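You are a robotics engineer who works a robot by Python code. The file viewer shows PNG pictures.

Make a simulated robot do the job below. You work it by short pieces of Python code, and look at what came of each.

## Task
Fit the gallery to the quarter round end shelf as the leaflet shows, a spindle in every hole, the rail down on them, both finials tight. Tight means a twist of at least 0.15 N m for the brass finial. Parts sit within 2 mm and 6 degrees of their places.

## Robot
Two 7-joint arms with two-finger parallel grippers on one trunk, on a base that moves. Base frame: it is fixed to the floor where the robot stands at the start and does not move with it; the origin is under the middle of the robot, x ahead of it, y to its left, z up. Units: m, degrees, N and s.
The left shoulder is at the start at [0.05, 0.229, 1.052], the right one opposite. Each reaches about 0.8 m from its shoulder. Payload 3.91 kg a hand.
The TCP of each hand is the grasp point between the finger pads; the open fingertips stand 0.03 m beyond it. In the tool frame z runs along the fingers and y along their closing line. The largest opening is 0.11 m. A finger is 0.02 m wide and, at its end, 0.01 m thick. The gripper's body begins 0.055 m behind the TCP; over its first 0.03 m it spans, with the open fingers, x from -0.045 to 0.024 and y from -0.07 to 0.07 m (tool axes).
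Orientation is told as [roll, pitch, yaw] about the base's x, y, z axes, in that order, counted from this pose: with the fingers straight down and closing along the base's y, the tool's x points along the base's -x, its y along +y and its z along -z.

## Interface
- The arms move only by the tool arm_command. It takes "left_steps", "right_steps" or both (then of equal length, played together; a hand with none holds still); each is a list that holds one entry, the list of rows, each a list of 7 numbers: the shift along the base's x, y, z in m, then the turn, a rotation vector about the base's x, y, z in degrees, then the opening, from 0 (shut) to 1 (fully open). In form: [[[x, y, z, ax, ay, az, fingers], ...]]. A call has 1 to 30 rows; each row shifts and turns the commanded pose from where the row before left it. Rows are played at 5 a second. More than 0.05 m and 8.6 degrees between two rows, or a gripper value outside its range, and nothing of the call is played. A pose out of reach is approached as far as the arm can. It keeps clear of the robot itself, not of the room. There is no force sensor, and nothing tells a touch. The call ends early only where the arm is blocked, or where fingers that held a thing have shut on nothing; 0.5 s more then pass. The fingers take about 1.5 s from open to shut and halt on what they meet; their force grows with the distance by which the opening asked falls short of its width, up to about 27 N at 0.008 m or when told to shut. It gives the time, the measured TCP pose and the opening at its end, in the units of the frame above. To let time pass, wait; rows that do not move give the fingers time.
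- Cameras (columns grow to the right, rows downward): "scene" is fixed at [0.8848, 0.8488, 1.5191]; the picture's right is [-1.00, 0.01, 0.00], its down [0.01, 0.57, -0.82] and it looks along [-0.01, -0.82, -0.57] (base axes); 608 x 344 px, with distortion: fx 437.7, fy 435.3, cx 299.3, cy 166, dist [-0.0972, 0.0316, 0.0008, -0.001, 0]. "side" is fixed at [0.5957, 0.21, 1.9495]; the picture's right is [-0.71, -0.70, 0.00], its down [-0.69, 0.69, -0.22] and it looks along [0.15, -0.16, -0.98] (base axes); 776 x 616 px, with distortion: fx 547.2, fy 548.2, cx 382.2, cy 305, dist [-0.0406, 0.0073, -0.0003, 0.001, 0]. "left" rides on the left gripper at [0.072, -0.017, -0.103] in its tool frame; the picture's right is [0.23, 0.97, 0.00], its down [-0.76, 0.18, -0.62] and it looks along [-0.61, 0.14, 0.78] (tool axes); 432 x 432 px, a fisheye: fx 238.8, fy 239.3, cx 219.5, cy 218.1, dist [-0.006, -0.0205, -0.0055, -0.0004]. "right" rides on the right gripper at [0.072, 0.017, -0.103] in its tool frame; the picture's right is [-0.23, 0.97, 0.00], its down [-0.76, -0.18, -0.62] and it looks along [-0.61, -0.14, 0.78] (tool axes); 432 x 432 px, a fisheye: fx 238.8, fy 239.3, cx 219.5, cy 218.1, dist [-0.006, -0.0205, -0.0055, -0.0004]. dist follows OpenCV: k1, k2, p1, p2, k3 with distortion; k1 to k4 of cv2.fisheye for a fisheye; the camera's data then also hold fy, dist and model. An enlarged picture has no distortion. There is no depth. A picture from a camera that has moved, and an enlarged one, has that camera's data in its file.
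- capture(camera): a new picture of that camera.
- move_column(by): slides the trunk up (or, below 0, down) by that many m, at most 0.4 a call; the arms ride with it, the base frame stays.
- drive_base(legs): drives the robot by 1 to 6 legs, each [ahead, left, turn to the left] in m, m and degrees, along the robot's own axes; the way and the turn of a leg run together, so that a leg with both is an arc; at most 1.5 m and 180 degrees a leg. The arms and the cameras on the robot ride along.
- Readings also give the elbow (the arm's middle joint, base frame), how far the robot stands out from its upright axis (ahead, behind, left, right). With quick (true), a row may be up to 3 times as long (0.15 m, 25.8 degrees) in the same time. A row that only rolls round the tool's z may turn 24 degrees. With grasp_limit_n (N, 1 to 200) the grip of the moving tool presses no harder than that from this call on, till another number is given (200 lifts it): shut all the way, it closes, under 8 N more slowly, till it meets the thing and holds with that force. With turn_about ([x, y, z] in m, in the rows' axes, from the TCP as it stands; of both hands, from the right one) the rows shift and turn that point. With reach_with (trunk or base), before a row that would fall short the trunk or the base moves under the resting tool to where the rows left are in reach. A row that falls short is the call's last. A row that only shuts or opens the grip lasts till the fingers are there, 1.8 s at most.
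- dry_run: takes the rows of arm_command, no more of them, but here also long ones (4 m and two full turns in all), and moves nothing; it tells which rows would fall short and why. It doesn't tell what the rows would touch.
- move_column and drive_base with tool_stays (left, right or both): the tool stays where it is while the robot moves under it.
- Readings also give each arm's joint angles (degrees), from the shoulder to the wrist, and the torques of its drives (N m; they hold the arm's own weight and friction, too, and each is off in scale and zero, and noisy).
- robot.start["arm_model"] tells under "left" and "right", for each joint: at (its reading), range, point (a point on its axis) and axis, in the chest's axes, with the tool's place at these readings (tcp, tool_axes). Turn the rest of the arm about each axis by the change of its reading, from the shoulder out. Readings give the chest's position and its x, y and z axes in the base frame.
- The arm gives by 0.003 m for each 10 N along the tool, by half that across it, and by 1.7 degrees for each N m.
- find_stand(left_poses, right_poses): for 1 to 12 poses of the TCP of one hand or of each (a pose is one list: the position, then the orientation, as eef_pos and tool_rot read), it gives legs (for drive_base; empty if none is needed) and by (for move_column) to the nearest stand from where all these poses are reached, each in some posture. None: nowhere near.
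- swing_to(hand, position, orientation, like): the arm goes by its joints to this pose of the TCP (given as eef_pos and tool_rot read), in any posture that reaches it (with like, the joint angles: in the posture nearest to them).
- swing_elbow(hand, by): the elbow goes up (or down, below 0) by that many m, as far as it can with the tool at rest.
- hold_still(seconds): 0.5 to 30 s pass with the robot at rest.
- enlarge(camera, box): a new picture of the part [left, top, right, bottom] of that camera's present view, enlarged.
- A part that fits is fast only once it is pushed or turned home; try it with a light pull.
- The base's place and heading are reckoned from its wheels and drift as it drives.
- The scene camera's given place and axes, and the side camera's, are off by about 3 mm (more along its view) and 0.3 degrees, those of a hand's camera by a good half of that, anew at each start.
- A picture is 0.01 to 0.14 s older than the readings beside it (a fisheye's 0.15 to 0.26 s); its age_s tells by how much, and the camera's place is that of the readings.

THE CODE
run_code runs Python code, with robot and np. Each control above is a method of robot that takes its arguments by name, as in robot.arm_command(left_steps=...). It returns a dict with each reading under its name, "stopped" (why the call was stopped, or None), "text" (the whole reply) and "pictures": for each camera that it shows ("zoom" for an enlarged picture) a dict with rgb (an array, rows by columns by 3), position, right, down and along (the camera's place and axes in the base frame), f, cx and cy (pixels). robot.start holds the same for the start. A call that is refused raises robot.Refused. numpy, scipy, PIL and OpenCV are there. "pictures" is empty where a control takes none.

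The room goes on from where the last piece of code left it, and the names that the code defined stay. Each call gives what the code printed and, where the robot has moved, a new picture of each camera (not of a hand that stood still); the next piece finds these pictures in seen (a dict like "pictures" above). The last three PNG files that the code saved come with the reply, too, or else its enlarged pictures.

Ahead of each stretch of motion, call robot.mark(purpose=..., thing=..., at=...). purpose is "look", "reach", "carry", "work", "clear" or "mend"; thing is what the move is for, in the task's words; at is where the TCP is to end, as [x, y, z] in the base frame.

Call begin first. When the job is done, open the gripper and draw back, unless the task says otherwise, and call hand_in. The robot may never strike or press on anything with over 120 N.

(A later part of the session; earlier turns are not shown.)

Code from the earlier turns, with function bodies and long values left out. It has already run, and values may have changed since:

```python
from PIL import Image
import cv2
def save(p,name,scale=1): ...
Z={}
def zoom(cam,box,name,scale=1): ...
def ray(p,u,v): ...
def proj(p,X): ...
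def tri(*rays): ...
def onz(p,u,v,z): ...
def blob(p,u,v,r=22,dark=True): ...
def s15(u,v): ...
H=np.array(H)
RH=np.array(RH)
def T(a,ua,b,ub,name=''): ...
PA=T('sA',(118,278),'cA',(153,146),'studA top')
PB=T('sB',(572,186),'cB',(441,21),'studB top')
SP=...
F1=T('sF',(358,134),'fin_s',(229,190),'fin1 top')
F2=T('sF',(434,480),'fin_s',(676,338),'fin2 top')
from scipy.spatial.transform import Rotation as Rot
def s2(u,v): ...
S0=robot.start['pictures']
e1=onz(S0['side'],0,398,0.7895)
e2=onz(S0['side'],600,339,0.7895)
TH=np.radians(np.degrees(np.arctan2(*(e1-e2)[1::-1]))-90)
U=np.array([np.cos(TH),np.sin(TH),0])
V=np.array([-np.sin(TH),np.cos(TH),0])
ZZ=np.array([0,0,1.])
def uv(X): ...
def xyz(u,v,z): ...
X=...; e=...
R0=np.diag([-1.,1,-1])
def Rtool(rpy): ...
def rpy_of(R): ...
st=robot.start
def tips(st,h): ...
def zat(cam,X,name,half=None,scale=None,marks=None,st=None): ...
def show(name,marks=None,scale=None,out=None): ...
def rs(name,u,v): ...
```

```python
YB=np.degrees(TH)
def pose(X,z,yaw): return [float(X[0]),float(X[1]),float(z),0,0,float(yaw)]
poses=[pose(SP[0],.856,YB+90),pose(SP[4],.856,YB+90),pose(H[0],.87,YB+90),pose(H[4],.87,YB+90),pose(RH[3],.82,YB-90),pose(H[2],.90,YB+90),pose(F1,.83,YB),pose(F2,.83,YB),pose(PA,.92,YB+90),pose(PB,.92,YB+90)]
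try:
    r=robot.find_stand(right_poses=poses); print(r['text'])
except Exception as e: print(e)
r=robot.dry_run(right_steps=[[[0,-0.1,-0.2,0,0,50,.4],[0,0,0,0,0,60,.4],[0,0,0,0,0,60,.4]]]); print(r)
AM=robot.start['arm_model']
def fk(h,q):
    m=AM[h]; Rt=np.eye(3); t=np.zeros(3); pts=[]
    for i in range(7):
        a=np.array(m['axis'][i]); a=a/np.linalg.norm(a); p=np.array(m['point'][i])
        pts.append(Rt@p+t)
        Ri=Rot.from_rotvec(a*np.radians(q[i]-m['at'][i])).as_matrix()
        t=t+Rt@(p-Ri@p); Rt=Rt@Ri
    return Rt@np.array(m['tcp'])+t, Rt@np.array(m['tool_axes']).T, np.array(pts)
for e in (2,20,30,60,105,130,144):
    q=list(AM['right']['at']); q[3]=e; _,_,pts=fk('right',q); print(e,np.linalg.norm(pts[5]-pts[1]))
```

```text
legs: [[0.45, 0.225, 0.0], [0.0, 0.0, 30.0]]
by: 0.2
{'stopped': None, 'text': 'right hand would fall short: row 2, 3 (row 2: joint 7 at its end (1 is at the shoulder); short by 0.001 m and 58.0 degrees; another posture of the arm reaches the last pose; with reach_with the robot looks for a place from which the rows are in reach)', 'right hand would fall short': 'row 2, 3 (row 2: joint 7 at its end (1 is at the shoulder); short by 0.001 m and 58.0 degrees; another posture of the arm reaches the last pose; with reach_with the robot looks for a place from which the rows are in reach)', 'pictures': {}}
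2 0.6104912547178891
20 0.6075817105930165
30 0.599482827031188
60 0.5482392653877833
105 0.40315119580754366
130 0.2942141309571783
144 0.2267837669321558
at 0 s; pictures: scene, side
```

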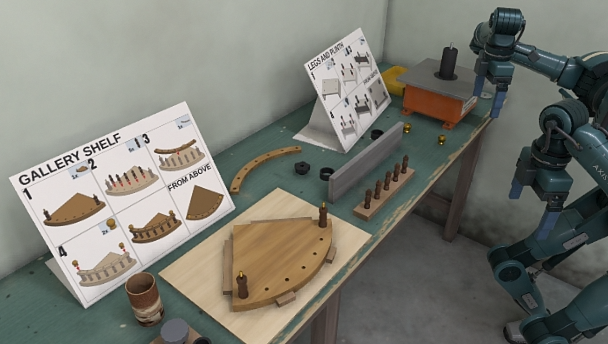

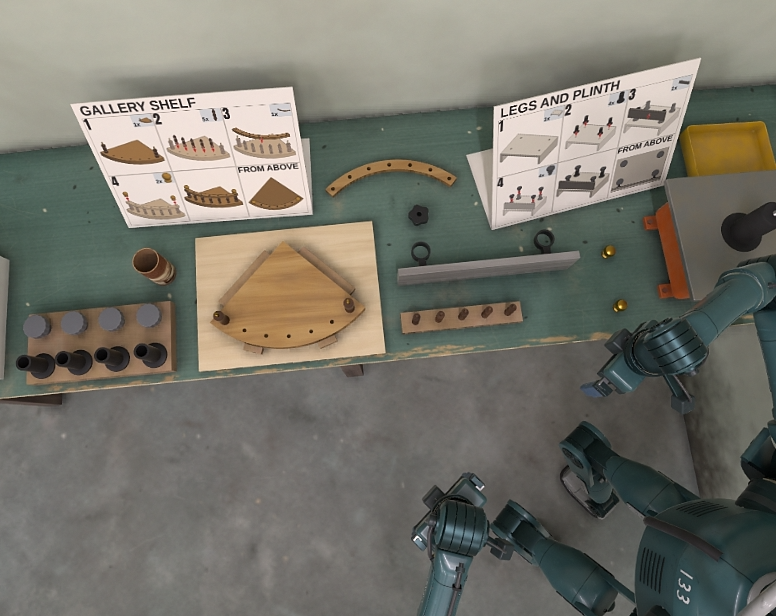

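```python
from scipy.optimize import least_squares
def Rz(a): return Rot.from_euler('z',a,degrees=True).as_matrix()
def ik(h,p,R,q0,ez=None):
    lo,hi=np.array(AM[h]['range']).T; lo=lo.copy();hi=hi.copy(); lo[6]=-400;hi[6]=400
    def f(q):
        t,Rq,pts=fk(h,q)
        return np.r_[(t-p)*100,Rot.from_matrix(Rq@R.T).as_rotvec()*30,0.1*(((q-(lo+hi)/2)/((hi-lo)/2))[:6])**5]
    s=least_squares(f,np.clip(q0,lo+1,hi-1),bounds=(lo,hi)); t,_,pts=fk(h,s.x)
    return s.x,np.linalg.norm(t-p),pts[3]
tg=[('sp4',SP[4],.856,-130),('sp0',SP[0],.856,-130),('sp0up',SP[0],.95,-130),('sp1up',SP[1],.95,-130),('H4',H[4],.87,-130),('H0',H[0],.87,-130),('rail',RH[3],.82,-130),('H2',H[2],.9,50),('PA',PA,.92,0),('PB',PB,.92,0),('F1',F1,.83,-40),('F2',F2,.83,-40)]
for (u0,v0,hd,dz) in [(0.16,0.5,0,0.14),(0.18,0.47,0,0.17),(0.2,0.5,-15,0.12)]:
    b=xyz(u0,v0,1.052+dz); print('stand',u0,v0,hd,dz,b,'shoulder',uv(b+Rz(hd)@np.array([.05,-.229,0])))
    q=np.array(AM['right']['at'])
    for n,X,z,yaw in tg:
        p=Rz(-hd)@(np.array([X[0],X[1],z])-b)
        q,e,el=ik('right',p,Rtool([0,0,yaw-hd]),q); print('  ',n,np.round(q),round(e,4),uv(b+Rz(hd)@el).round(2))
```

```text
stand 0.16 0.5 0 0.14 [0.4423 0.2829 1.192 ] shoulder [0.3446 0.3556 1.192 ]
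   sp4 [  31.  117.  -91.  136. -121.   36.  -14.] 0.0 [0.48 0.1  1.3 ]
   sp0 [  50.   78.  -84.  137. -121.   74.   14.] 0.0 [0.59 0.17 1.14]
   sp0up [  86.   83. -100.  144. -101.   82.   12.] 0.0036 [0.58 0.16 1.18]
   sp1up [  95.   96. -110.  144. -101.   82.   -1.] 0.0151 [0.53 0.11 1.18]
   H4 [  76.   43.  -99.  114. -107.   77.   23.] 0.0 [0.65 0.35 1.13]
   H0 [ 79.  10. -98.  72. -97.  77.  14.] 0.0 [0.6  0.52 1.13]
   rail [ 69.  40. -85.  28. -90.  72. -64.] 0.0 [0.64 0.36 1.1 ]
   H2 [  84.   26. -101.  101.  -98.   78. -154.] 0.0 [0.64 0.45 1.16]
   PA [  85.    3.  -98.   58.  -90.   80. -125.] 0.0 [0.58 0.55 1.16]
   PB [  83.   54.  -99.  120. -101.   80. -112.] 0.0 [0.65 0.3  1.17]
   F1 [  -8.  109.  -83.   79.    2.   29. -230.] 0.0 [0.55 0.13 1.27]
   F2 [ -18.  112.  -94.   98.   58.   26. -286.] 0.0 [0.55 0.15 1.28]
stand 0.18 0.47 0 0.17 [0.4385 0.247  1.222 ] shoulder [0.3646 0.3256 1.222 ]
   sp4 [  35.  107.  -97.  138. -134.   41.   -0.] 0.0 [0.52 0.06 1.28]
   sp0 [  52.   68.  -91.  134. -127.   74.   21.] 0.0 [0.62 0.18 1.14]
   sp0up [  73.   73.  -94.  144. -110.   82.   22.] 0.0 [0.63 0.17 1.19]
   sp1up [  87.   84. -111.  144. -109.   77.   12.] 0.015 [0.6  0.12 1.21]
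   H4 [  73.   36. -100.  108. -110.   76.   26.] 0.0 [0.66 0.36 1.14]
   H0 [  74.    2.  -97.   62. -101.   76.   12.] 0.0 [0.59 0.52 1.14]
   rail [ 66.  38. -84.  30. -91.  69. -59.] 0.0 [0.66 0.34 1.12]
   H2 [  79.   19. -101.   94. -101.   77. -153.] 0.0 [0.64 0.45 1.16]
   PA [  80.   -5.  -95.   46.  -95.   80. -128.] 0.0 [0.57 0.55 1.16]
   PB [  79.   46.  -99.  117. -105.   78. -107.] 0.0 [0.67 0.31 1.18]
   F1 [  -8.  107.  -82.   86.   -0.   21. -227.] 0.0 [0.57 0.1  1.29]
   F2 [ -17.  109.  -92.  103.   73.   20. -302.] 0.0 [0.57 0.11 1.3 ]
stand 0.2 0.5 -15 0.12 [0.4731 0.2573 1.172 ] shoulder [0.341  0.3127 1.172 ]
   sp4 [  20.  105.  -63.  141. -117.   53.  -16.] 0.0 [0.46 0.03 1.23]
   sp0 [  71.   56. -100.  135. -116.   80.   17.] 0.0 [0.61 0.16 1.11]
   sp0up [  93.   57. -102.  141.  -96.   83.   19.] 0.0 [0.61 0.16 1.18]
   sp1up [  97.   69. -107.  144.  -96.   82.   10.] 0.0058 [0.57 0.11 1.18]
   H4 [  82.   21. -103.  107. -102.   78.   23.] 0.0 [0.65 0.35 1.13]
   H0 [ 77. -13. -95.  58. -99.  82.   7.] 0.0 [0.57 0.51 1.11]
   rail [ 74.  17. -87.  17. -93.  75. -65.] 0.0 [0.64 0.37 1.09]
   H2 [  87.    4. -101.   91.  -94.   79. -157.] 0.0 [0.62 0.44 1.15]
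   PA [  83.  -23.  -92.   37.  -94.   85. -134.] 0.0 [0.53 0.55 1.14]
   PB [  90.   31. -102.  114.  -95.   79. -111.] 0.0 [0.65 0.3  1.17]
   F1 [  14.  107.  -69.   90.  -62.   39. -182.] 0.0 [0.46 0.03 1.25]
   F2 [   3.  119.  -84.  108.  -38.   15. -205.] 0.0 [0.45 0.06 1.31]
at 0 s; pictures: none, as the robot has not moved
```

```python
zoom('left',[230,0,432,340],'lfloor',2)
def state(): return robot.capture(camera='scene')
s=state(); print([k for k in s])
# virtual dry run for stand 1
b=np.array([0.38,0.41,0.12])
def vrows(seq,p0,y0,b):
    rows=[];p=np.array(p0);y=y0
    for X,z,yaw in seq:
        t=np.array([X[0],X[1],z])-b; rows.append([*map(float,t-p),0,0,float(yaw-y),.3]); p=t;y=yaw
    return rows
seq=[(SP[0],.92,-130),(SP[0],.855,-130),(SP[0],.97,-130),(H[4],.97,-130),(H[4],.87,-130),(H[4],.97,-130),(SP[1],.97,-130),(SP[4],.97,-130),(SP[4],.855,-130),(SP[4],.97,-130),(H[0],.97,-130),(H[0],.865,-130)]
print(robot.dry_run(right_steps=[vrows(seq,st['right_eef_pos'],0,b)])['text'])
for row in ([-0.2,0.1,-0.12,0,0,0,1],[-0.17,0.08,-0.1,0,0,20,1]):
    print(robot.dry_run(left_steps=[[row]])['text'])
```

```text
lfloor (432, 432, 3) 0.59 times; it has an f, cx and cy of its own
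['stopped', 'text', 'taken', 'pictures']
every row is in reach
left hand would fall short: row 1 (row 1: joint 4 at its end (1 is at the shoulder); short by 0.033 m and 0.0 degrees; the last pose is in reach with the trunk moved by -0.1 m; with reach_with the robot looks for a place from which the rows are in reach)
every row is in reach
at 0 s; pictures: scene, side, lfloor.png
```

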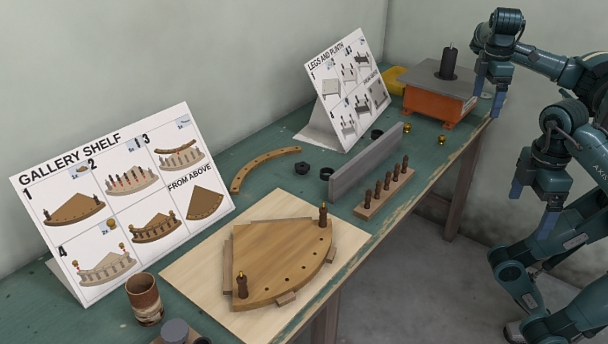

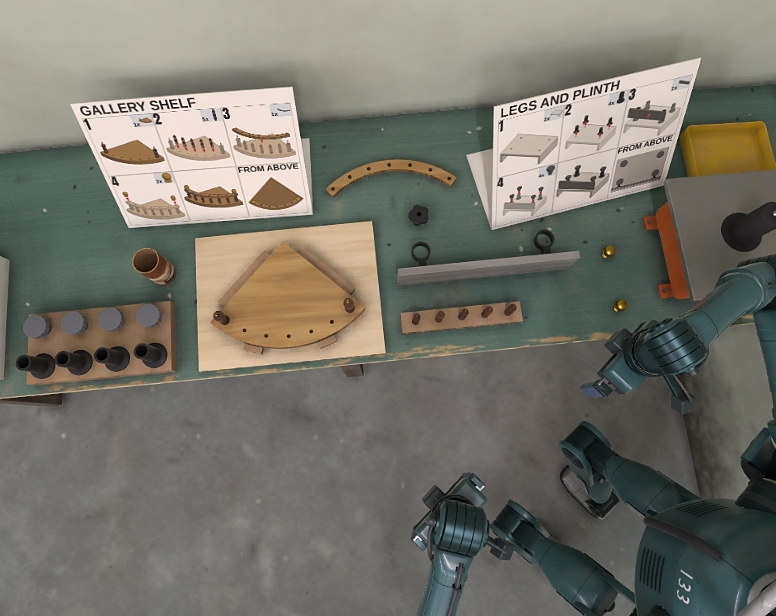

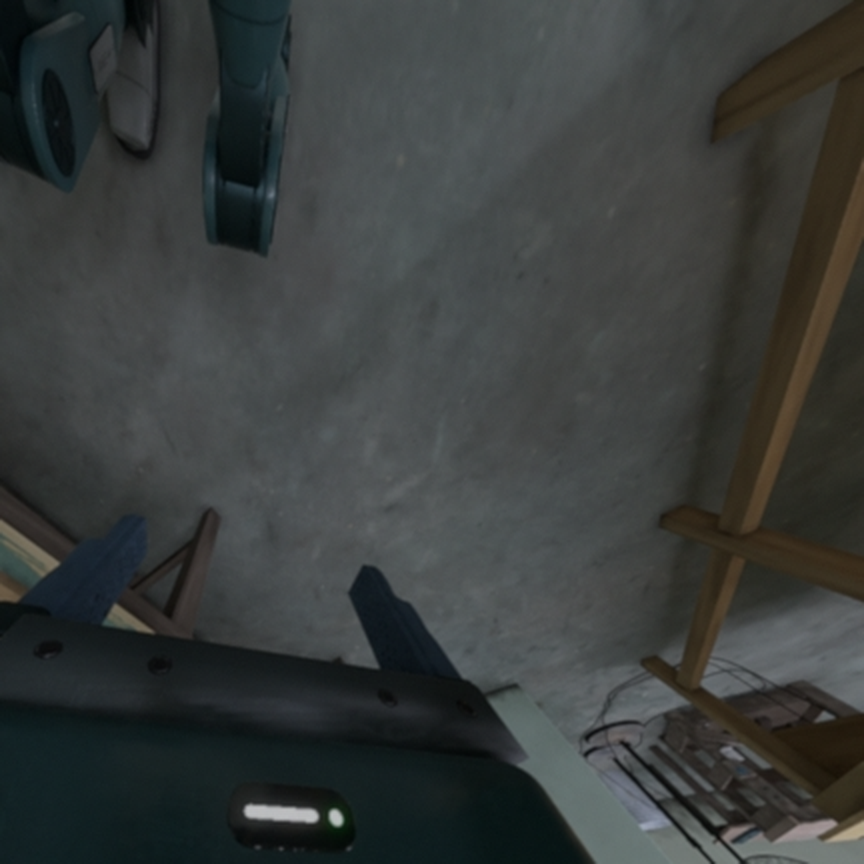

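```python
for p in [(712,142),(661,527),(641,662)]:
    X=onz(Z['lfloor'],*s2(*p),0); print(X,uv(X))
```

```text
[-0.2536  1.0672  0.    ] [-0.8763  0.6598  0.    ]
[0.4367 1.9036 0.    ] [-0.8785  1.7443  0.    ]
[1.1028 2.695  0.    ] [-0.8707  2.7787  0.    ]
at 0 s; pictures: none, as the robot has not moved
```

```python
robot.mark(purpose='reach',thing='first spindle',at=[float(SP[0][0]),float(SP[0][1]),0.856])
r=robot.move_column(by=0.12); print(r['stopped'])
L=robot.drive_base(legs=[[0.38,0.41,0]]); print(L['text'])
```

```text
None
clock: 6.6
left_eef_pos: [0.8051, 0.6414, 1.1104]
left_tool_rot: [0.0, -0.1, 0.0]
left_opening: 0.11
left_joint angles: [86.7, 47.9, -61.9, 105.7, 95.1, -115.3, 58.4]
left_joint torques: [10.66, 0.46, 5.55, 1.0, 0.0, -0.16, -0.15]
left_elbow: [0.6478, 0.863, 1.1687]
right_eef_pos: [0.7661, 0.2749, 1.1683]
right_tool_rot: [0.0, 0.0, 0.0]
right_opening: 0.1097
right_joint angles: [99.6, 35.6, -66.6, 105.8, -73.2, 115.2, -104.3]
right_joint torques: [11.74, -0.21, 5.54, -1.55, -0.01, 0.03, -0.02]
right_elbow: [0.6794, 0.0193, 1.2255]
trunk travel left (down, up): [-0.394, 0.109]
robot x, y, heading: [0.3772, 0.4137, -0.2]
stands out: [0.477, 0.295, 0.519, 0.462]
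chest position: [0.3757, 0.414, 1.1735]
chest axes: [[1.0, -0.0007, -0.0001], [0.0007, 1.0, -0.0001], [0.0001, 0.0001, 1.0]]
at 7 s; pictures: scene, right, left, side
```

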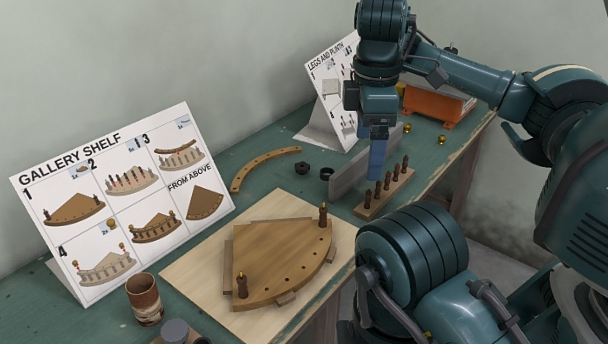

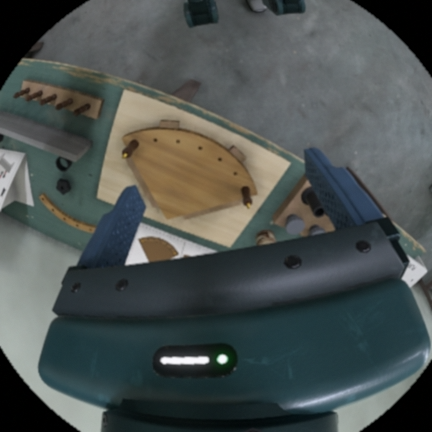

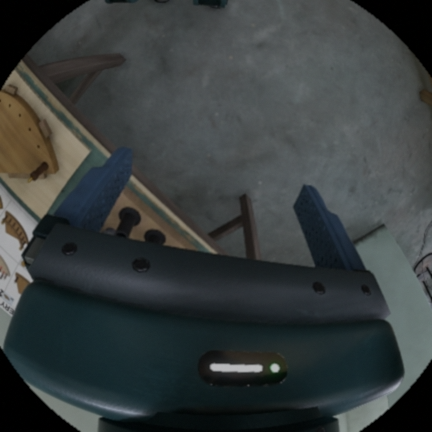

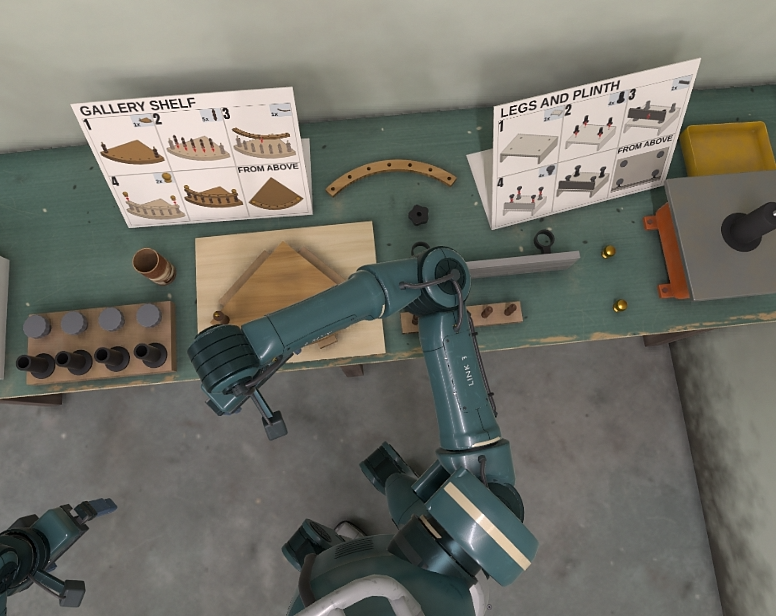

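```python
zat('right',H[2],'h0a',half=72,marks=np.r_[H,[PA,PB]])
zat('right',SP[2],'h0b',half=50,marks=SP)
zat('right',RH[4],'h0c',half=40,marks=RH)
def mount(z,L,h='right'):
    R=Rtool(L[h+'_tool_rot']);p=np.array(L[h+'_eef_pos'])
    return R.T@(z['position']-p), R.T@np.array([z['right'],z['down'],z['along']]).T
print(mount(Z['h0a']['st'],L)); print(mount(S0['right'],st)); print(mount(Z['h0a'],L)); print({k:v for k,v in Z['h0a'].items() if k not in('rgb',)})
```

```text
(array([ 0.0717,  0.0172, -0.1031]), array([[-0.2296, -0.7623, -0.6051],
       [ 0.9733, -0.1801, -0.1424],
       [-0.0005, -0.6216,  0.7834]]))
(array([ 0.0733,  0.0149, -0.1019]), array([[-0.2274, -0.7615, -0.6069],
       [ 0.9738, -0.1766, -0.1433],
       [ 0.0019, -0.6236,  0.7818]]))
(array([ 0.0717,  0.0172, -0.1031]), array([[-0.2296, -0.7623, -0.6051],
       [ 0.9733, -0.1801, -0.1424],
       [-0.0005, -0.6216,  0.7834]]))
{'position': array([0.6944, 0.2921, 1.2714]), 'right': array([0.2296, 0.9733, 0.0005]), 'down': array([ 0.7623, -0.1801,  0.6216]), 'along': array([ 0.6051, -0.1424, -0.7834]), 'f': 595.0, 'cx': 271.9, 'cy': 418.8, 'age_s': 0.209, 'st': {'position': array([0.6944, 0.2921, 1.2714]), 'right': array([0.2296, 0.9733, 0.0005]), 'down': array([ 0.7623, -0.1801,  0.6216]), 'along': array([ 0.6051, -0.1424, -0.7834]), 'f': 238.8, 'cx': 219.5, 'cy': 218.1, 'fy': 239.3, 'dist': array([-0.006 , -0.0205, -0.0055, -0.0004]), 'model': 'fisheye', 'age_s': 0.209}, 's': 2}
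at 7 s; pictures: h0a.png, h0b.png, h0c.png
```

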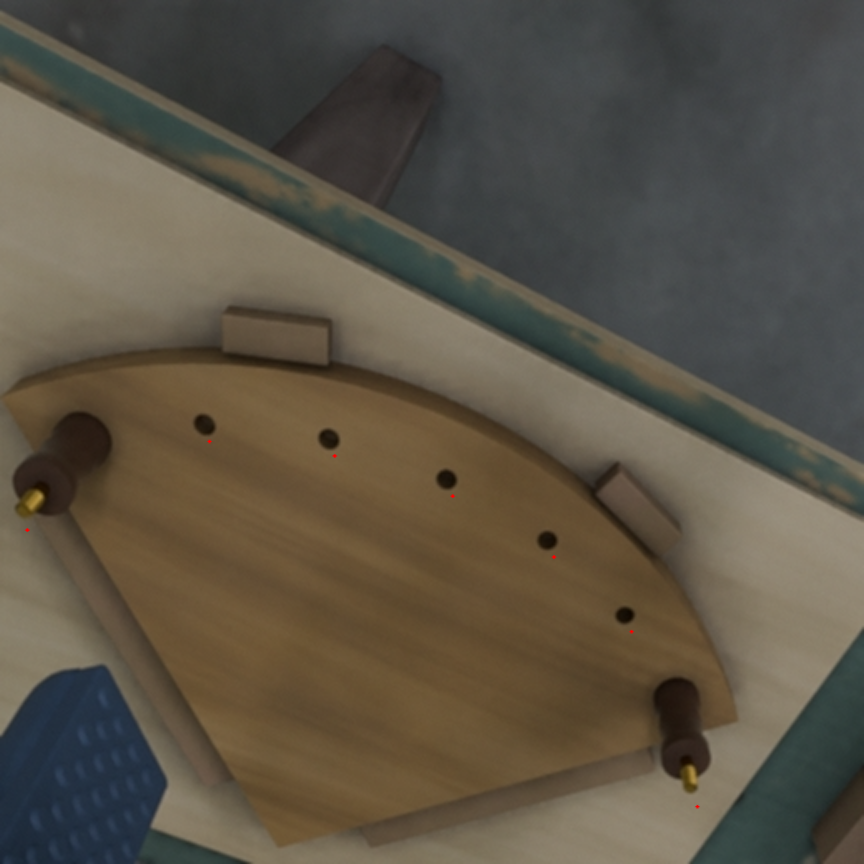

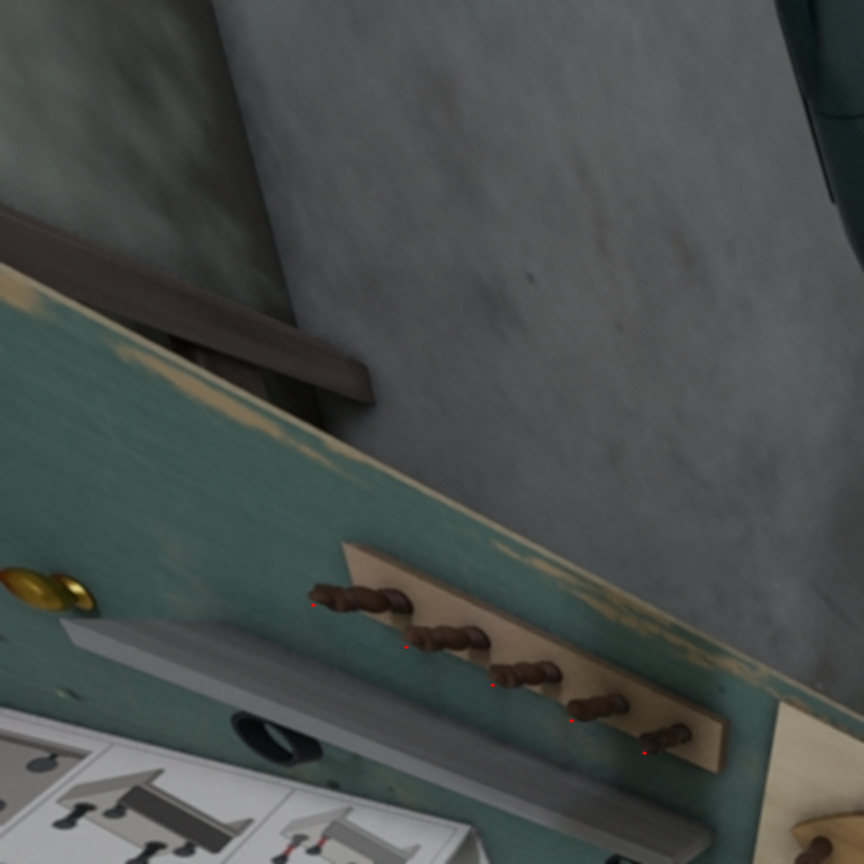

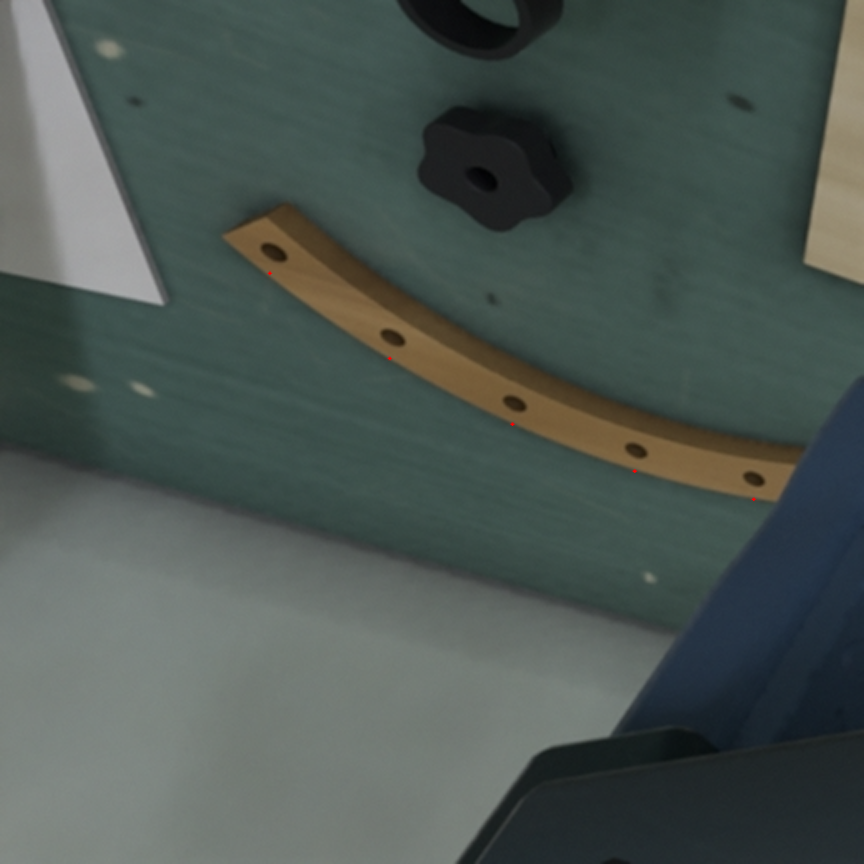

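```python
OB=[]  # (picture name, feature, u, v) in native pixels
def add(name,feat,u,v,ref=0):
    z=Z[name]; s=z['s']; p=np.array([(u+.5)/s-.5,(v+.5)/s-.5])
    if ref:
        q,e=blob(z,*p,r=ref)
        if np.linalg.norm(q-p)<2.5: p=q
        else: print('blob off',name,feat,q-p)
    OB.append((name,feat,p[0],p[1])); return p
d=[]
for i,p in enumerate([(625,615),(547,540),(446,479),(329,439),(205,425)]):
    q=add('h0a','h%d'%i,*p,ref=9); d.append(onz(Z['h0a'],*q,0.817)-H[i]); 
print(np.array(d))
for i,p in zip([6,5,4,3,2],[(274,252),(393,337),(515,403),(636,450),(754,479)]):
    q=add('h0c','r%d'%i,*p); print(onz(Z['h0c'],*q,0.7985)-RH[i])
off=np.mean(d,0)
from scipy.interpolate import PchipInterpolator
CMD={'p':np.array(L['right_eef_pos'],float),'yaw':0.0,'g':1.0}
def plan(wps,step=0.04,turn=15,nmin=2,ease=True,rad=0.03):
    # wps: list of (pos,yaw,grip); rounded corners, eased ends
    P=[np.r_[CMD['p'],CMD['yaw'],CMD['g']]]+[np.r_[w[0],w[1],w[2]] for w in wps]; P=np.array(P,float)
    pts=[P[0]]
    for i in range(1,len(P)-1):
        la=np.linalg.norm((P[i]-P[i-1])[:3]); lb=np.linalg.norm((P[i+1]-P[i])[:3])
        a=P[i]+(P[i-1]-P[i])*min(.5,rad/max(la,1e-6)); b=P[i]+(P[i+1]-P[i])*min(.5,rad/max(lb,1e-6))
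        for t in np.linspace(0,1,9): pts.append((1-t)**2*a+2*t*(1-t)*P[i]+t*t*b)
    pts.append(P[-1]); pts=np.array(pts); dd=np.diff(pts,axis=0)
    c=np.r_[0,np.cumsum(np.maximum(np.linalg.norm(dd[:,:3],axis=1)/step,abs(dd[:,3])/min(turn,8.3))+1e-9)]
    n=nmin
    while True:
        w=np.ones(n)
        if ease and n>=3:
            k=np.minimum(np.arange(n),np.arange(n)[::-1]); w=np.minimum(1,(k+1)/2.6)
        if w.sum()>=c[-1]: break
        n+=1
    s=np.r_[0,np.cumsum(w)]/w.sum()*c[-1]
    Q=np.array([np.interp(s,c,pts[:,j]) for j in range(5)]).T
    D=np.diff(Q,axis=0)
    return [[float(d[0]),float(d[1]),float(d[2]),0.,0.,float(d[3]),float(np.clip(q[4],0,1))] for d,q in zip(D,Q[1:])]
def rep():
    print('t',L['clock'],'stop',L['stopped'],'pos',L['right_eef_pos'],'err mm',((np.array(L['right_eef_pos'])-CMD['p'])*1000).round(1),'rot',L['right_tool_rot'],'open',L['right_opening'],'\n   q',L['right_joint angles'],'tq',L['right_joint torques'])
def play(rows,**kw):
    global L
    for i in range(0,len(rows),30):
        part=rows[i:i+30]
        L=robot.arm_command(right_steps=[part],**kw)
        a=np.array(part); CMD['p']=CMD['p']+a[:,:3].sum(0); CMD['yaw']+=a[:,5].sum(); CMD['g']=a[-1,6]
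        if L['stopped']: rep(); print(L['text']); raise RuntimeError('stopped')
    rep()
def go(wps,check=True,kw={},**k):
    rows=plan(wps,**k)
    if check and len(rows)<=30:
        t=robot.dry_run(right_steps=[rows])['text']
        if 'every row' not in t: print(t); raise RuntimeError('reach')
    play(rows,**kw)
def at(X,z): return np.array([X[0],X[1],z],float)
def mark(purpose,thing,X): robot.mark(purpose=purpose,thing=thing,at=[round(float(x),4) for x in X])
YS=YB-90; G_OPEN=0.036/0.11
t=SP[0]+off
mark('reach','first spindle',at(t,0.853))
go([(at(t,0.96),YS,G_OPEN),(at(t,0.91),YS,G_OPEN)])
print(L['pictures'].keys())
zat('right',at(t,0.85),'h1a',half=60,marks=np.r_[tips(L,'right'),np.array(SP)+off])
zat('scene',at(t,0.86),'c1a',marks=np.r_[tips(L,'right')])
```

```text
[[-0.0066 -0.0014 -0.003 ]
 [-0.0063 -0.0013 -0.0029]
 [-0.006  -0.0009 -0.0028]
 [-0.0058 -0.0006 -0.0027]
 [-0.0056 -0.0003 -0.0026]]
[-0.0065  0.0057 -0.0029]
[-0.0072  0.0057 -0.003 ]
[-0.0076  0.0055 -0.0031]
[-0.0081  0.0049 -0.0031]
[-0.0081  0.0041 -0.0031]
t 10.8 stop None pos [0.6952, 0.0036, 0.9079] err mm [-0.5  1.3 -2.1] rot [0.0, -0.3, -129.5] open 0.0368 
   q [83.1, 91.7, -98.5, 120.9, -98.0, 77.0, -20.4] tq [5.01, 1.69, 5.97, 0.59, -0.04, 0.04, -0.04]
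dict_keys([])
at 11 s; pictures: scene, right, side, h1a.png, c1a.png
```

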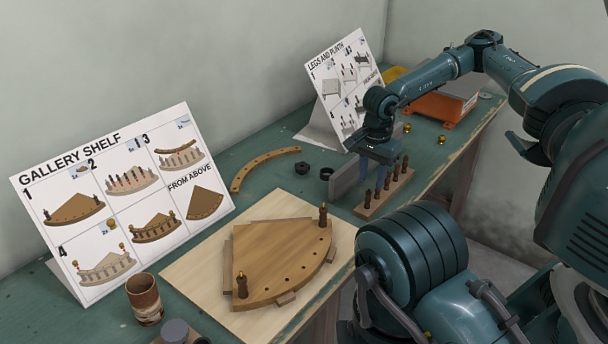

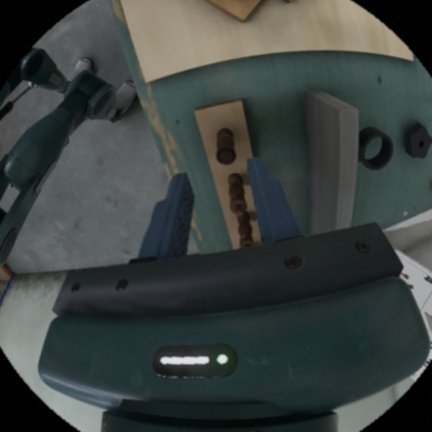

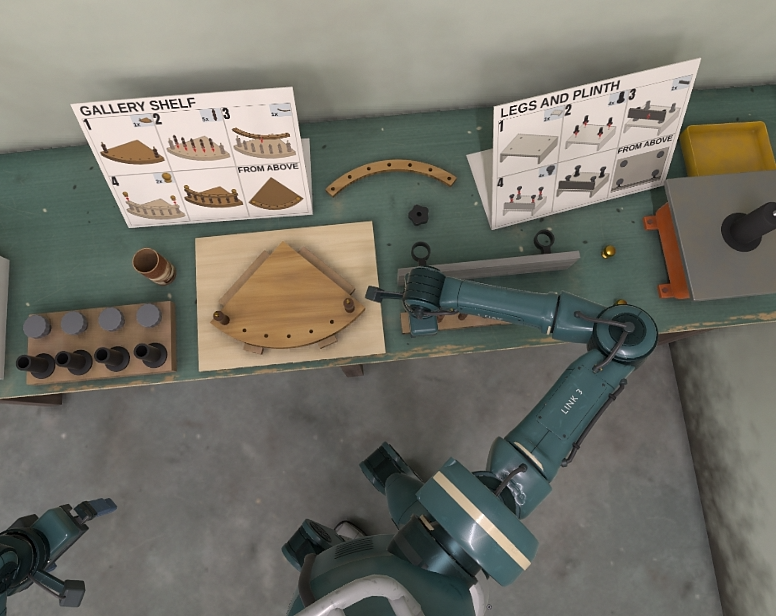

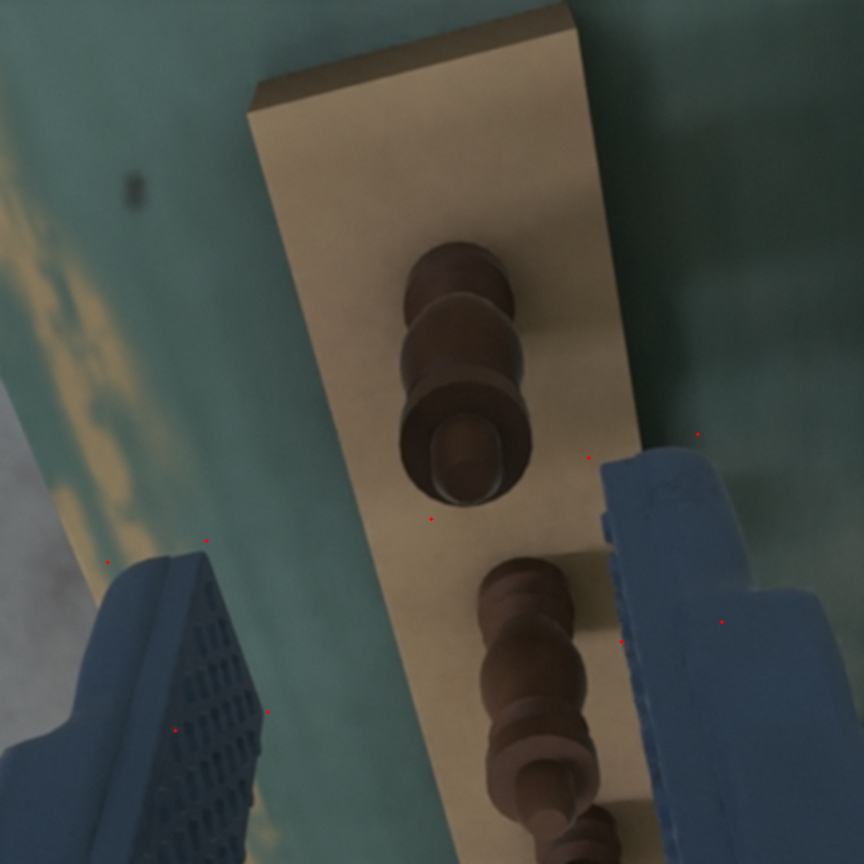

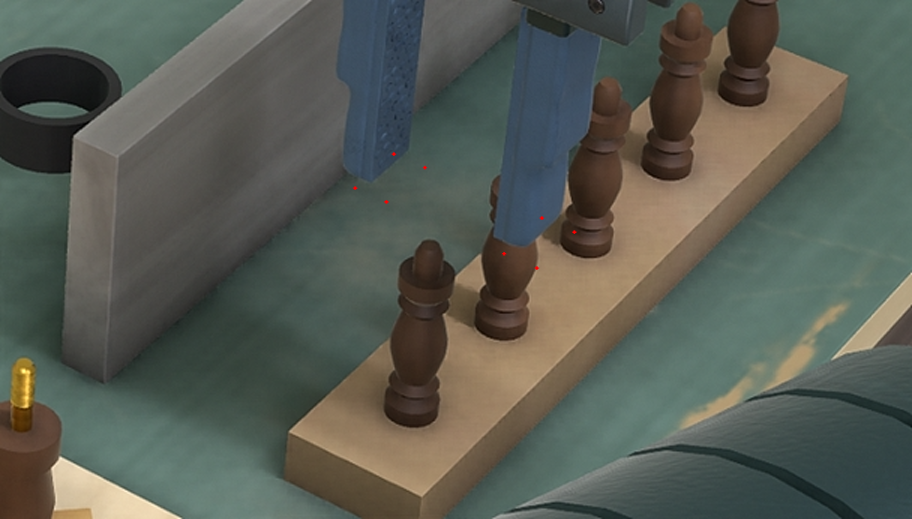

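```python
print(mount(Z['h1a'],L)); print(mount(seen['right'],L))
def zbox(cam,box,name,marks=None):
    z=robot.enlarge(camera=cam,box=box)['pictures']['zoom']; Z[name]=z; show(name,marks); return z
zbox('right',[130,0,290,130],'h1b')
zbox('right',[290,40,432,180],'h1c')
zbox('right',[180,115,265,200],'h1d')
```

```text
(array([ 0.0713,  0.0172, -0.1025]), array([[-0.2286, -0.7616, -0.6064],
       [ 0.9734, -0.1779, -0.1437],
       [ 0.0016, -0.6232,  0.7821]]))
(array([ 0.0713,  0.0172, -0.1025]), array([[-0.2286, -0.7616, -0.6064],
       [ 0.9734, -0.1779, -0.1437],
       [ 0.0016, -0.6232,  0.7821]]))
at 11 s; pictures: h1b.png, h1c.png, h1d.png
```

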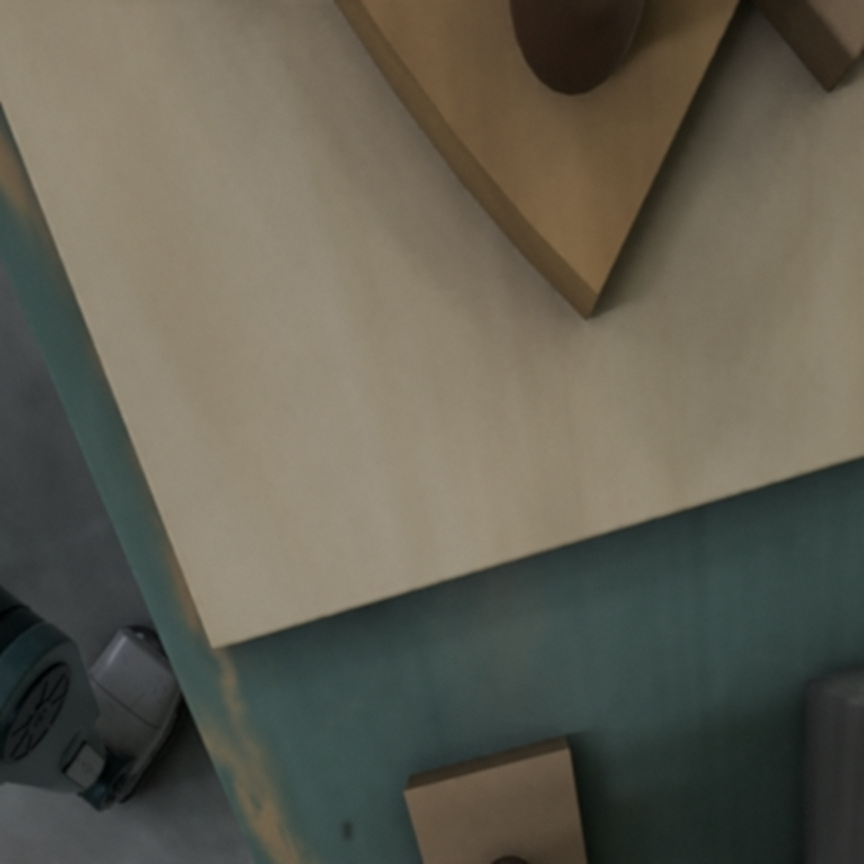

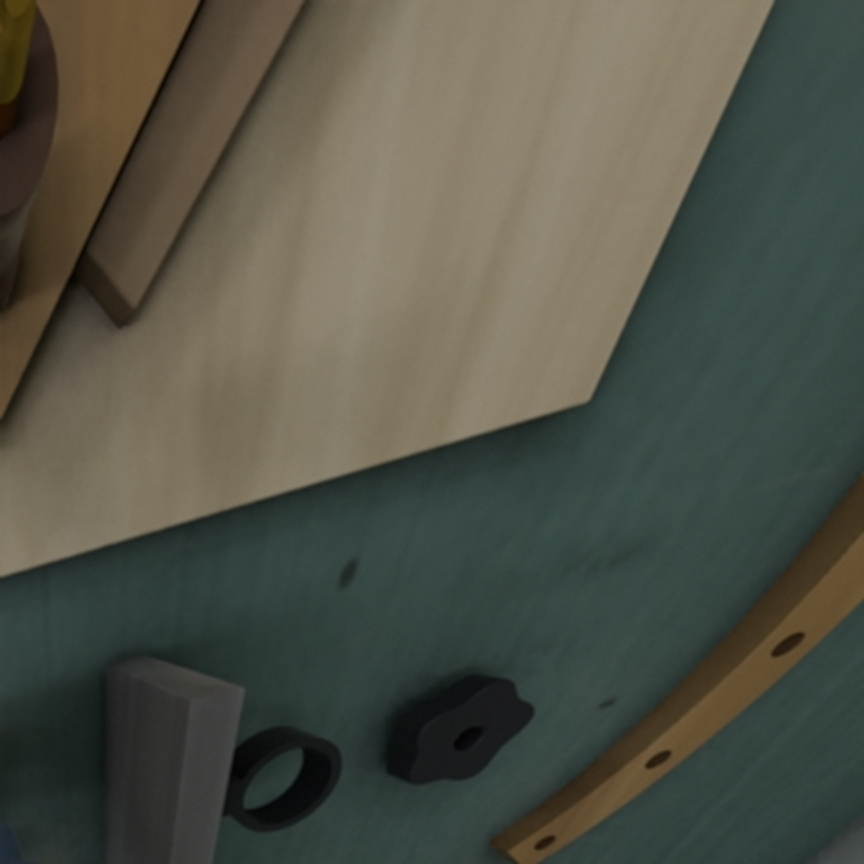

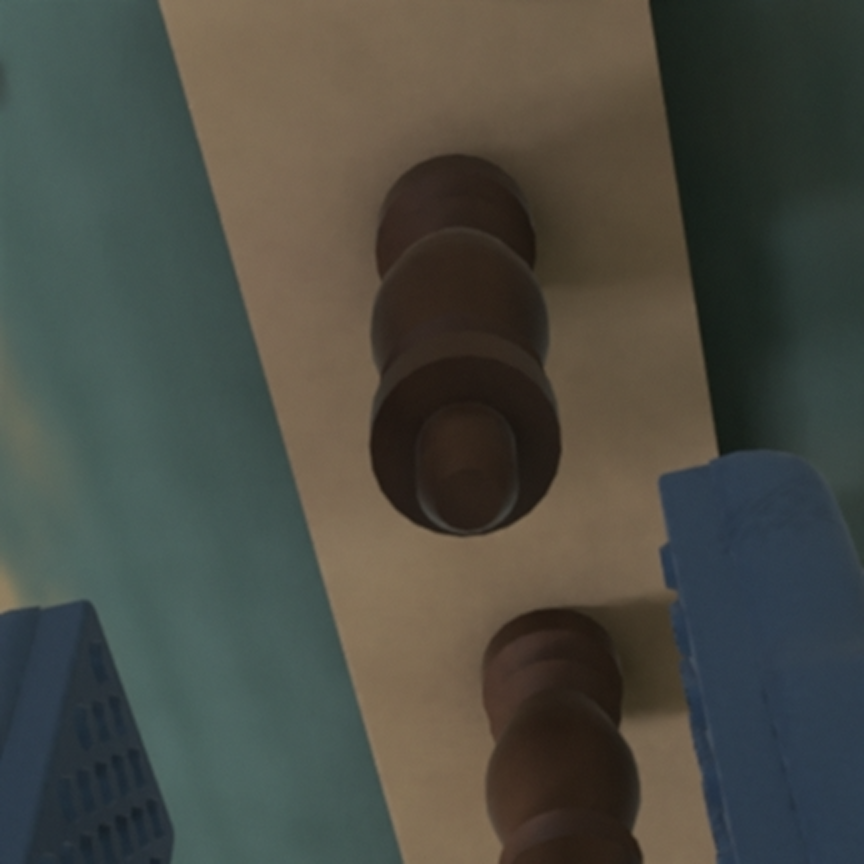

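```python
for n in Z:
    if 's' not in Z[n]: Z[n]['s']={608:1.5,776:1,432:2}[Z[n]['rgb'].shape[1]]
POSE={'h0':(np.array([0.7661,0.2749,1.1683]),[0,0,0],0.1097),'h1':(np.array(L['right_eef_pos']),list(L['right_tool_rot']),L['right_opening'])}
for i,(a,b) in enumerate([(('sA',330,400),('cA',382,307)),(('sA',488,439),('cA',563,221)),(('sA',652,441),('cA',708,111)),(('sB',305,408),('cB',363,485)),(('sB',456,339),('cB',420,354))]):
    add(a[0],'h%d'%i,a[1],a[2],ref=22); add(b[0],'h%d'%i,b[1],b[2],ref=22)
for i,(a,b) in enumerate(zip([(69,355),(159,291),(260,248),(370,227),(481,228),(590,253),(690,300)],[(154,441),(191,347),(257,264),(348,193),(458,137),(582,97),(716,73)])):
    add('rail','r%d'%i,*a,ref=16); add('cR','r%d'%i,*b)
D={'h1a':dict(rk0=(248,115),rk1=(578,29),ts0=(135,190),Tmp=(204,551),Tmm=(263,713),Tpp=(602,464),s1=(543,787)),
'h1d':dict(s0=(466,445),Tmp=(89,600),Tpp=(660,476)),
'h1b':dict(cB=(599,294),bb0=(214,648)),
'h1c':dict(bb1=(591,402),ts1=(348,573),knob=(468,738),ts3=(607,703),r6=(544,843),r5=(658,759),r4=(788,645),pl0=(189,699),pl1=(245,688)),
'rack':dict(rk0=(44,415),rk1=(32,295),rk2=(763,344),ts0=(77,480),pl0=(24,73),pl1=(20,32),s0=(128.5,320),s1=(273,305),s2=(417,292),s3=(560,277),s4=(703.5,263)),
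'c1a':dict(rk0=(423,498),rk1=(289,432),rk2=(848,75),pl0=(119,157),pl1=(74,139),s0=(427,270),Tpp=(372,181),Tpm=(408,150)),
'rack_s':dict(s0=(348,302),s1=(413.5,242),s2=(475.5,185),s3=(534.5,131),s4=(590,80)),
'sB':dict(cB=(698,234),pB=(577,203),tB=(572,186)),'cB':dict(cB=(510,166),bb0=(879,320),pB=(439,84),tB=(441,21)),
'sA':dict(cA=(78,343),pA=(138,294),tA=(118,278)),'cA':dict(cA=(76,461),pA=(160,213),tA=(153,146)),
'rail':dict(bb1=(279,528),knob=(529,490),ts3=(527,329),ts2=(334,37)),'cR':dict(bb1=(547,432),knob=(764,234),ts3=(586,191),ts2=(129,127),ts1=(759,473)),
'h0a':dict(cB=(3,399),cA=(738,721),pB=(44,483),pA=(685,754)),
'h0b':dict(rk0=(724,721),rk1=(719,773),rk2=(342,542),bb0=(778,703)),
'h0c':dict(bb1=(804,263),knob=(481,179),ts1=(740,102),ts3=(492,299),ts2=(649,577))}
for n in D:
    for f,p in D[n].items(): add(n,f,*p)
M0p=np.array([0.072,0.017,-0.103]); M0R=Rot.from_matrix(np.array([[-0.2285,-0.7618,-0.6061],[0.9735,-0.1782,-0.1431],[0.001,-0.6228,0.7824]])).as_matrix()
def camR(z): return Rot.from_matrix(np.array([z['right'],z['down'],z['along']]).T).as_matrix()
FIX={'scene':(np.array(S0['scene']['position']),camR(S0['scene'])),'side':(np.array(S0['side']['position']),camR(S0['side']))}
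def kind(n): return {608:'scene',776:'side',432:'right'}[Z[n]['rgb'].shape[1]]
def pk(n): return 'h'+n[1:-1]
rv=lambda v: Rot.from_rotvec(v).as_matrix()
def bundle(verbose=True):
    global PT,CAM,MOUNT,TP,PAD
    feats=sorted({o[1] for o in OB if o[1][0]!='T'}); ps=sorted(POSE)
    X0=[tri(*[ray(Z[o[0]],o[2],o[3]) for o in OB if o[1]==f])[0] for f in feats]
    def unpack(x):
        od=x[0:3]; Ro=rv([0,0,od[2]]); c0=np.array([.38,.41,0])
        cam={}
        for i,k in enumerate(('scene','side')):
            e=x[3+6*i:9+6*i]; cam[k]=(Ro@(FIX[k][0]+FIX[k][1]@e[:3]-c0)+c0+[od[0],od[1],0],Ro@FIX[k][1]@rv(e[3:]))
        m=(M0p+x[15:18],M0R@rv(x[18:21])); pad=x[21:24]+[0.0088,0,0.03]
        tp={k:(POSE[k][0]+x[24+6*i:27+6*i],rv(x[27+6*i:30+6*i])@Rtool(POSE[k][1])) for i,k in enumerate(ps)}
        pt=dict(zip(feats,x[24+6*len(ps):].reshape(-1,3)))
        return cam,m,pad,tp,pt
    d=np.radians(1)
    sig=np.r_[.008,.008,.6*d,[.002,.002,.004,.2*d,.2*d,.2*d]*2,[.0013]*3,[.13*d]*3,.001,.0005,.0004,([.0004]*3+[.1*d]*3)*len(ps)]
    def res(x,raw=False):
        cam,m,pad,tp,pt=unpack(x); r=[]
        for n,f,u,v in OB:
            k=kind(n); z=Z[n]
            if k=='right': p,R=tp[pk(n)]; c=(p+R@m[0],R@m[1])
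            else: c=cam[k]
            if f[0]=='T':
                p,R=tp[pk(n)]; X=p+R@np.array([pad[0]*(1 if f[2]=='p' else -1),(POSE[pk(n)][2]/2+pad[1])*(1 if f[1]=='p' else -1),pad[2]])
            else: X=pt[f]
            q=c[1].T@(X-c[0]); e=np.array([z['f']*q[0]/q[2]+z['cx']-u,z['f']*q[1]/q[2]+z['cy']-v])
            r.append(e if raw else e/(0.35 if f[0]=='h' or (f[0]=='r' and f[1]!='k') else 0.8))
        if raw: return np.array(r)
        ex=[]
        for grp in (['h0','h1','h2','h3','h4','cA','cB'],['r%d'%i for i in range(7)],['ts0','ts1','ts2','ts3'],['rk0','rk1','rk2'],['s0','s1','s2','s3','s4'],['pA','pB'],['tA','tB'],['bb0','bb1']):
            zs=np.array([pt[g][2] for g in grp]); ex+=list((zs-zs.mean())/0.0001)
        return np.r_[np.ravel(r),ex,x[:len(sig)]/sig]
    s=least_squares(res,np.r_[np.zeros(len(sig)),np.ravel(X0)],x_scale=1e-3,loss='soft_l1',f_scale=2)
    CAM,MOUNT,PAD,TP,PT=unpack(s.x)
    e=res(s.x,True); print('rms',e.std(),[(OB[i][:2],e[i].round(1)) for i in range(len(OB)) if abs(e[i]).max()>1.6])
    print('params/sig',(s.x[:len(sig)]/sig).round(1)); print('mount',MOUNT[0],'pad',PAD)
    if verbose:
        for f in feats: print(f,PT[f])
import time; t0=time.time(); bundle(); print(time.time()-t0); print(TP['h1'][0],rpy_of(TP['h1'][1]))
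```

```text
rms 0.6077608298085068 [(('h1c', 'pl0'), array([2.5, 1.4])), (('c1a', 'Tpp'), array([ 1.4, -2.4])), (('c1a', 'Tpm'), array([ 2.1, -3.6])), (('h0a', 'pB'), array([0.2, 1.8])), (('h0a', 'pA'), array([-0.2,  1.9])), (('h0b', 'rk0'), array([-0.7,  1.7]))]
params/sig [-0.3 -0.3  0.2 -0.3  0.6 -1.2 -1.4  0.4 -0.3  0.9 -0.3  0.4 -0.2 -0.1 -0.2  1.2 -0.1 -1.9 -0.7  1.1  0.7  0.8  2.4  0.4  0.9  0.2 -1.2  0.5 -0.2  0.9 -0.9
 -0.2  1.4 -0.4  0.7  0.1]
mount [ 0.0736  0.0169 -0.1055] pad [0.0096 0.0012 0.0301]
bb0 [0.6973 0.0914 0.7861]
bb1 [ 0.9288 -0.0992  0.7861]
cA [1.0062 0.3114 0.8091]
cB [0.7945 0.055  0.8091]
h0 [0.941  0.2706 0.8092]
h1 [0.8998 0.2458 0.8092]
h2 [0.8652 0.2124 0.8092]
h3 [0.839  0.1721 0.8092]
h4 [0.8226 0.1269 0.8092]
knob [ 0.8615 -0.1803  0.8026]
pA [0.9866 0.2854 0.8591]
pB [0.8164 0.0793 0.8591]
pl0 [ 0.7829 -0.0339  0.8616]
pl1 [ 0.7947 -0.0439  0.8607]
r0 [ 1.0466 -0.0903  0.7902]
r1 [ 1.0404 -0.1379  0.7902]
r2 [ 1.0239 -0.183   0.7901]
r3 [ 0.9975 -0.2232  0.7901]
r4 [ 0.9629 -0.2564  0.7901]
r5 [ 0.9216 -0.2809  0.7901]
r6 [ 0.8758 -0.2956  0.7901]
rk0 [0.7006 0.0366 0.7956]
rk1 [0.7346 0.0085 0.7956]
rk2 [ 0.5353 -0.1641  0.7957]
s0 [0.6992 0.0004 0.8469]
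s1 [ 0.667  -0.0386  0.8469]
s2 [ 0.6349 -0.0771  0.847 ]
s3 [ 0.6033 -0.1158  0.847 ]
s4 [ 0.5715 -0.1544  0.847 ]
tA [0.9865 0.2848 0.8801]
tB [0.8166 0.0793 0.8801]
ts0 [0.6776 0.0429 0.7779]
ts1 [ 0.8642 -0.0884  0.778 ]
ts2 [ 1.0772 -0.2816  0.778 ]
ts3 [ 0.9198 -0.2413  0.7779]
1.9651899337768555
[0.6948 0.0035 0.9084] [  -0.0296   -0.3744 -129.4925]
at 11 s; pictures: none, as the robot has not moved
```

```python
ERR=TP['h1'][0]-CMD['p']; print(ERR)
ZG=0.843
t=PT['s0']
mark('reach','first spindle',at(t,ZG))
go([(at(t,0.89)-ERR,YS,G_OPEN),(at(t,ZG)-ERR,YS,0.028/0.11)],step=0.025,rad=0.01)
NP=[1]
def newpose():
    NP[0]+=1; k='h%d'%NP[0]; POSE[k]=(np.array(L['right_eef_pos']),list(L['right_tool_rot']),L['right_opening']); return NP[0]
def cal(n):
    z=Z[n]; k=kind(n)
    if k=='right':
        p,R=POSE[pk(n)][0],Rtool(POSE[pk(n)][1]); c=(p+R@MOUNT[0],R@MOUNT[1])
    else: c=CAM[k]
    z.setdefault('raw',(np.array(z['position']),camR(z)))
    z['position']=c[0]; z['right'],z['down'],z['along']=c[1].T
    return z
def hz(name,box,marks=None):
    zbox('right',box,name); cal(name); show(name,marks)
def fz(cam,name,X,marks=None,half=None):
    zat(cam,X+np.array([0,0,0.008]),name,half=half); cal(name); show(name,marks)
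def circ(c,r,n=16): a=np.linspace(0,2*np.pi,n,endpoint=False); return np.array(c)+r*np.c_[np.cos(a),np.sin(a),0*a]
k=newpose()
hz('h%da'%k,[155,125,285,255],marks=np.r_[circ(t,.008),circ(at(t,.797),.0078),[PT['rk0'],PT['rk1']]])
fz('scene','c%da'%k,at(t,.82),marks=circ(at(t,.797),.0078))
```

```text
[-0.0009  0.0012 -0.0016]
t 12.3 stop None pos [0.7021, -0.0019, 0.8445] err mm [ 2.  -1.1 -0.1] rot [0.0, -0.3, -129.5] open 0.0295 
   q [75.8, 86.8, -102.9, 114.9, -103.0, 66.3, -19.6] tq [5.49, 2.06, 5.59, 0.26, -0.09, 0.05, 0.01]
at 12 s; pictures: scene, right, side, h2a.png, c2a.png
```

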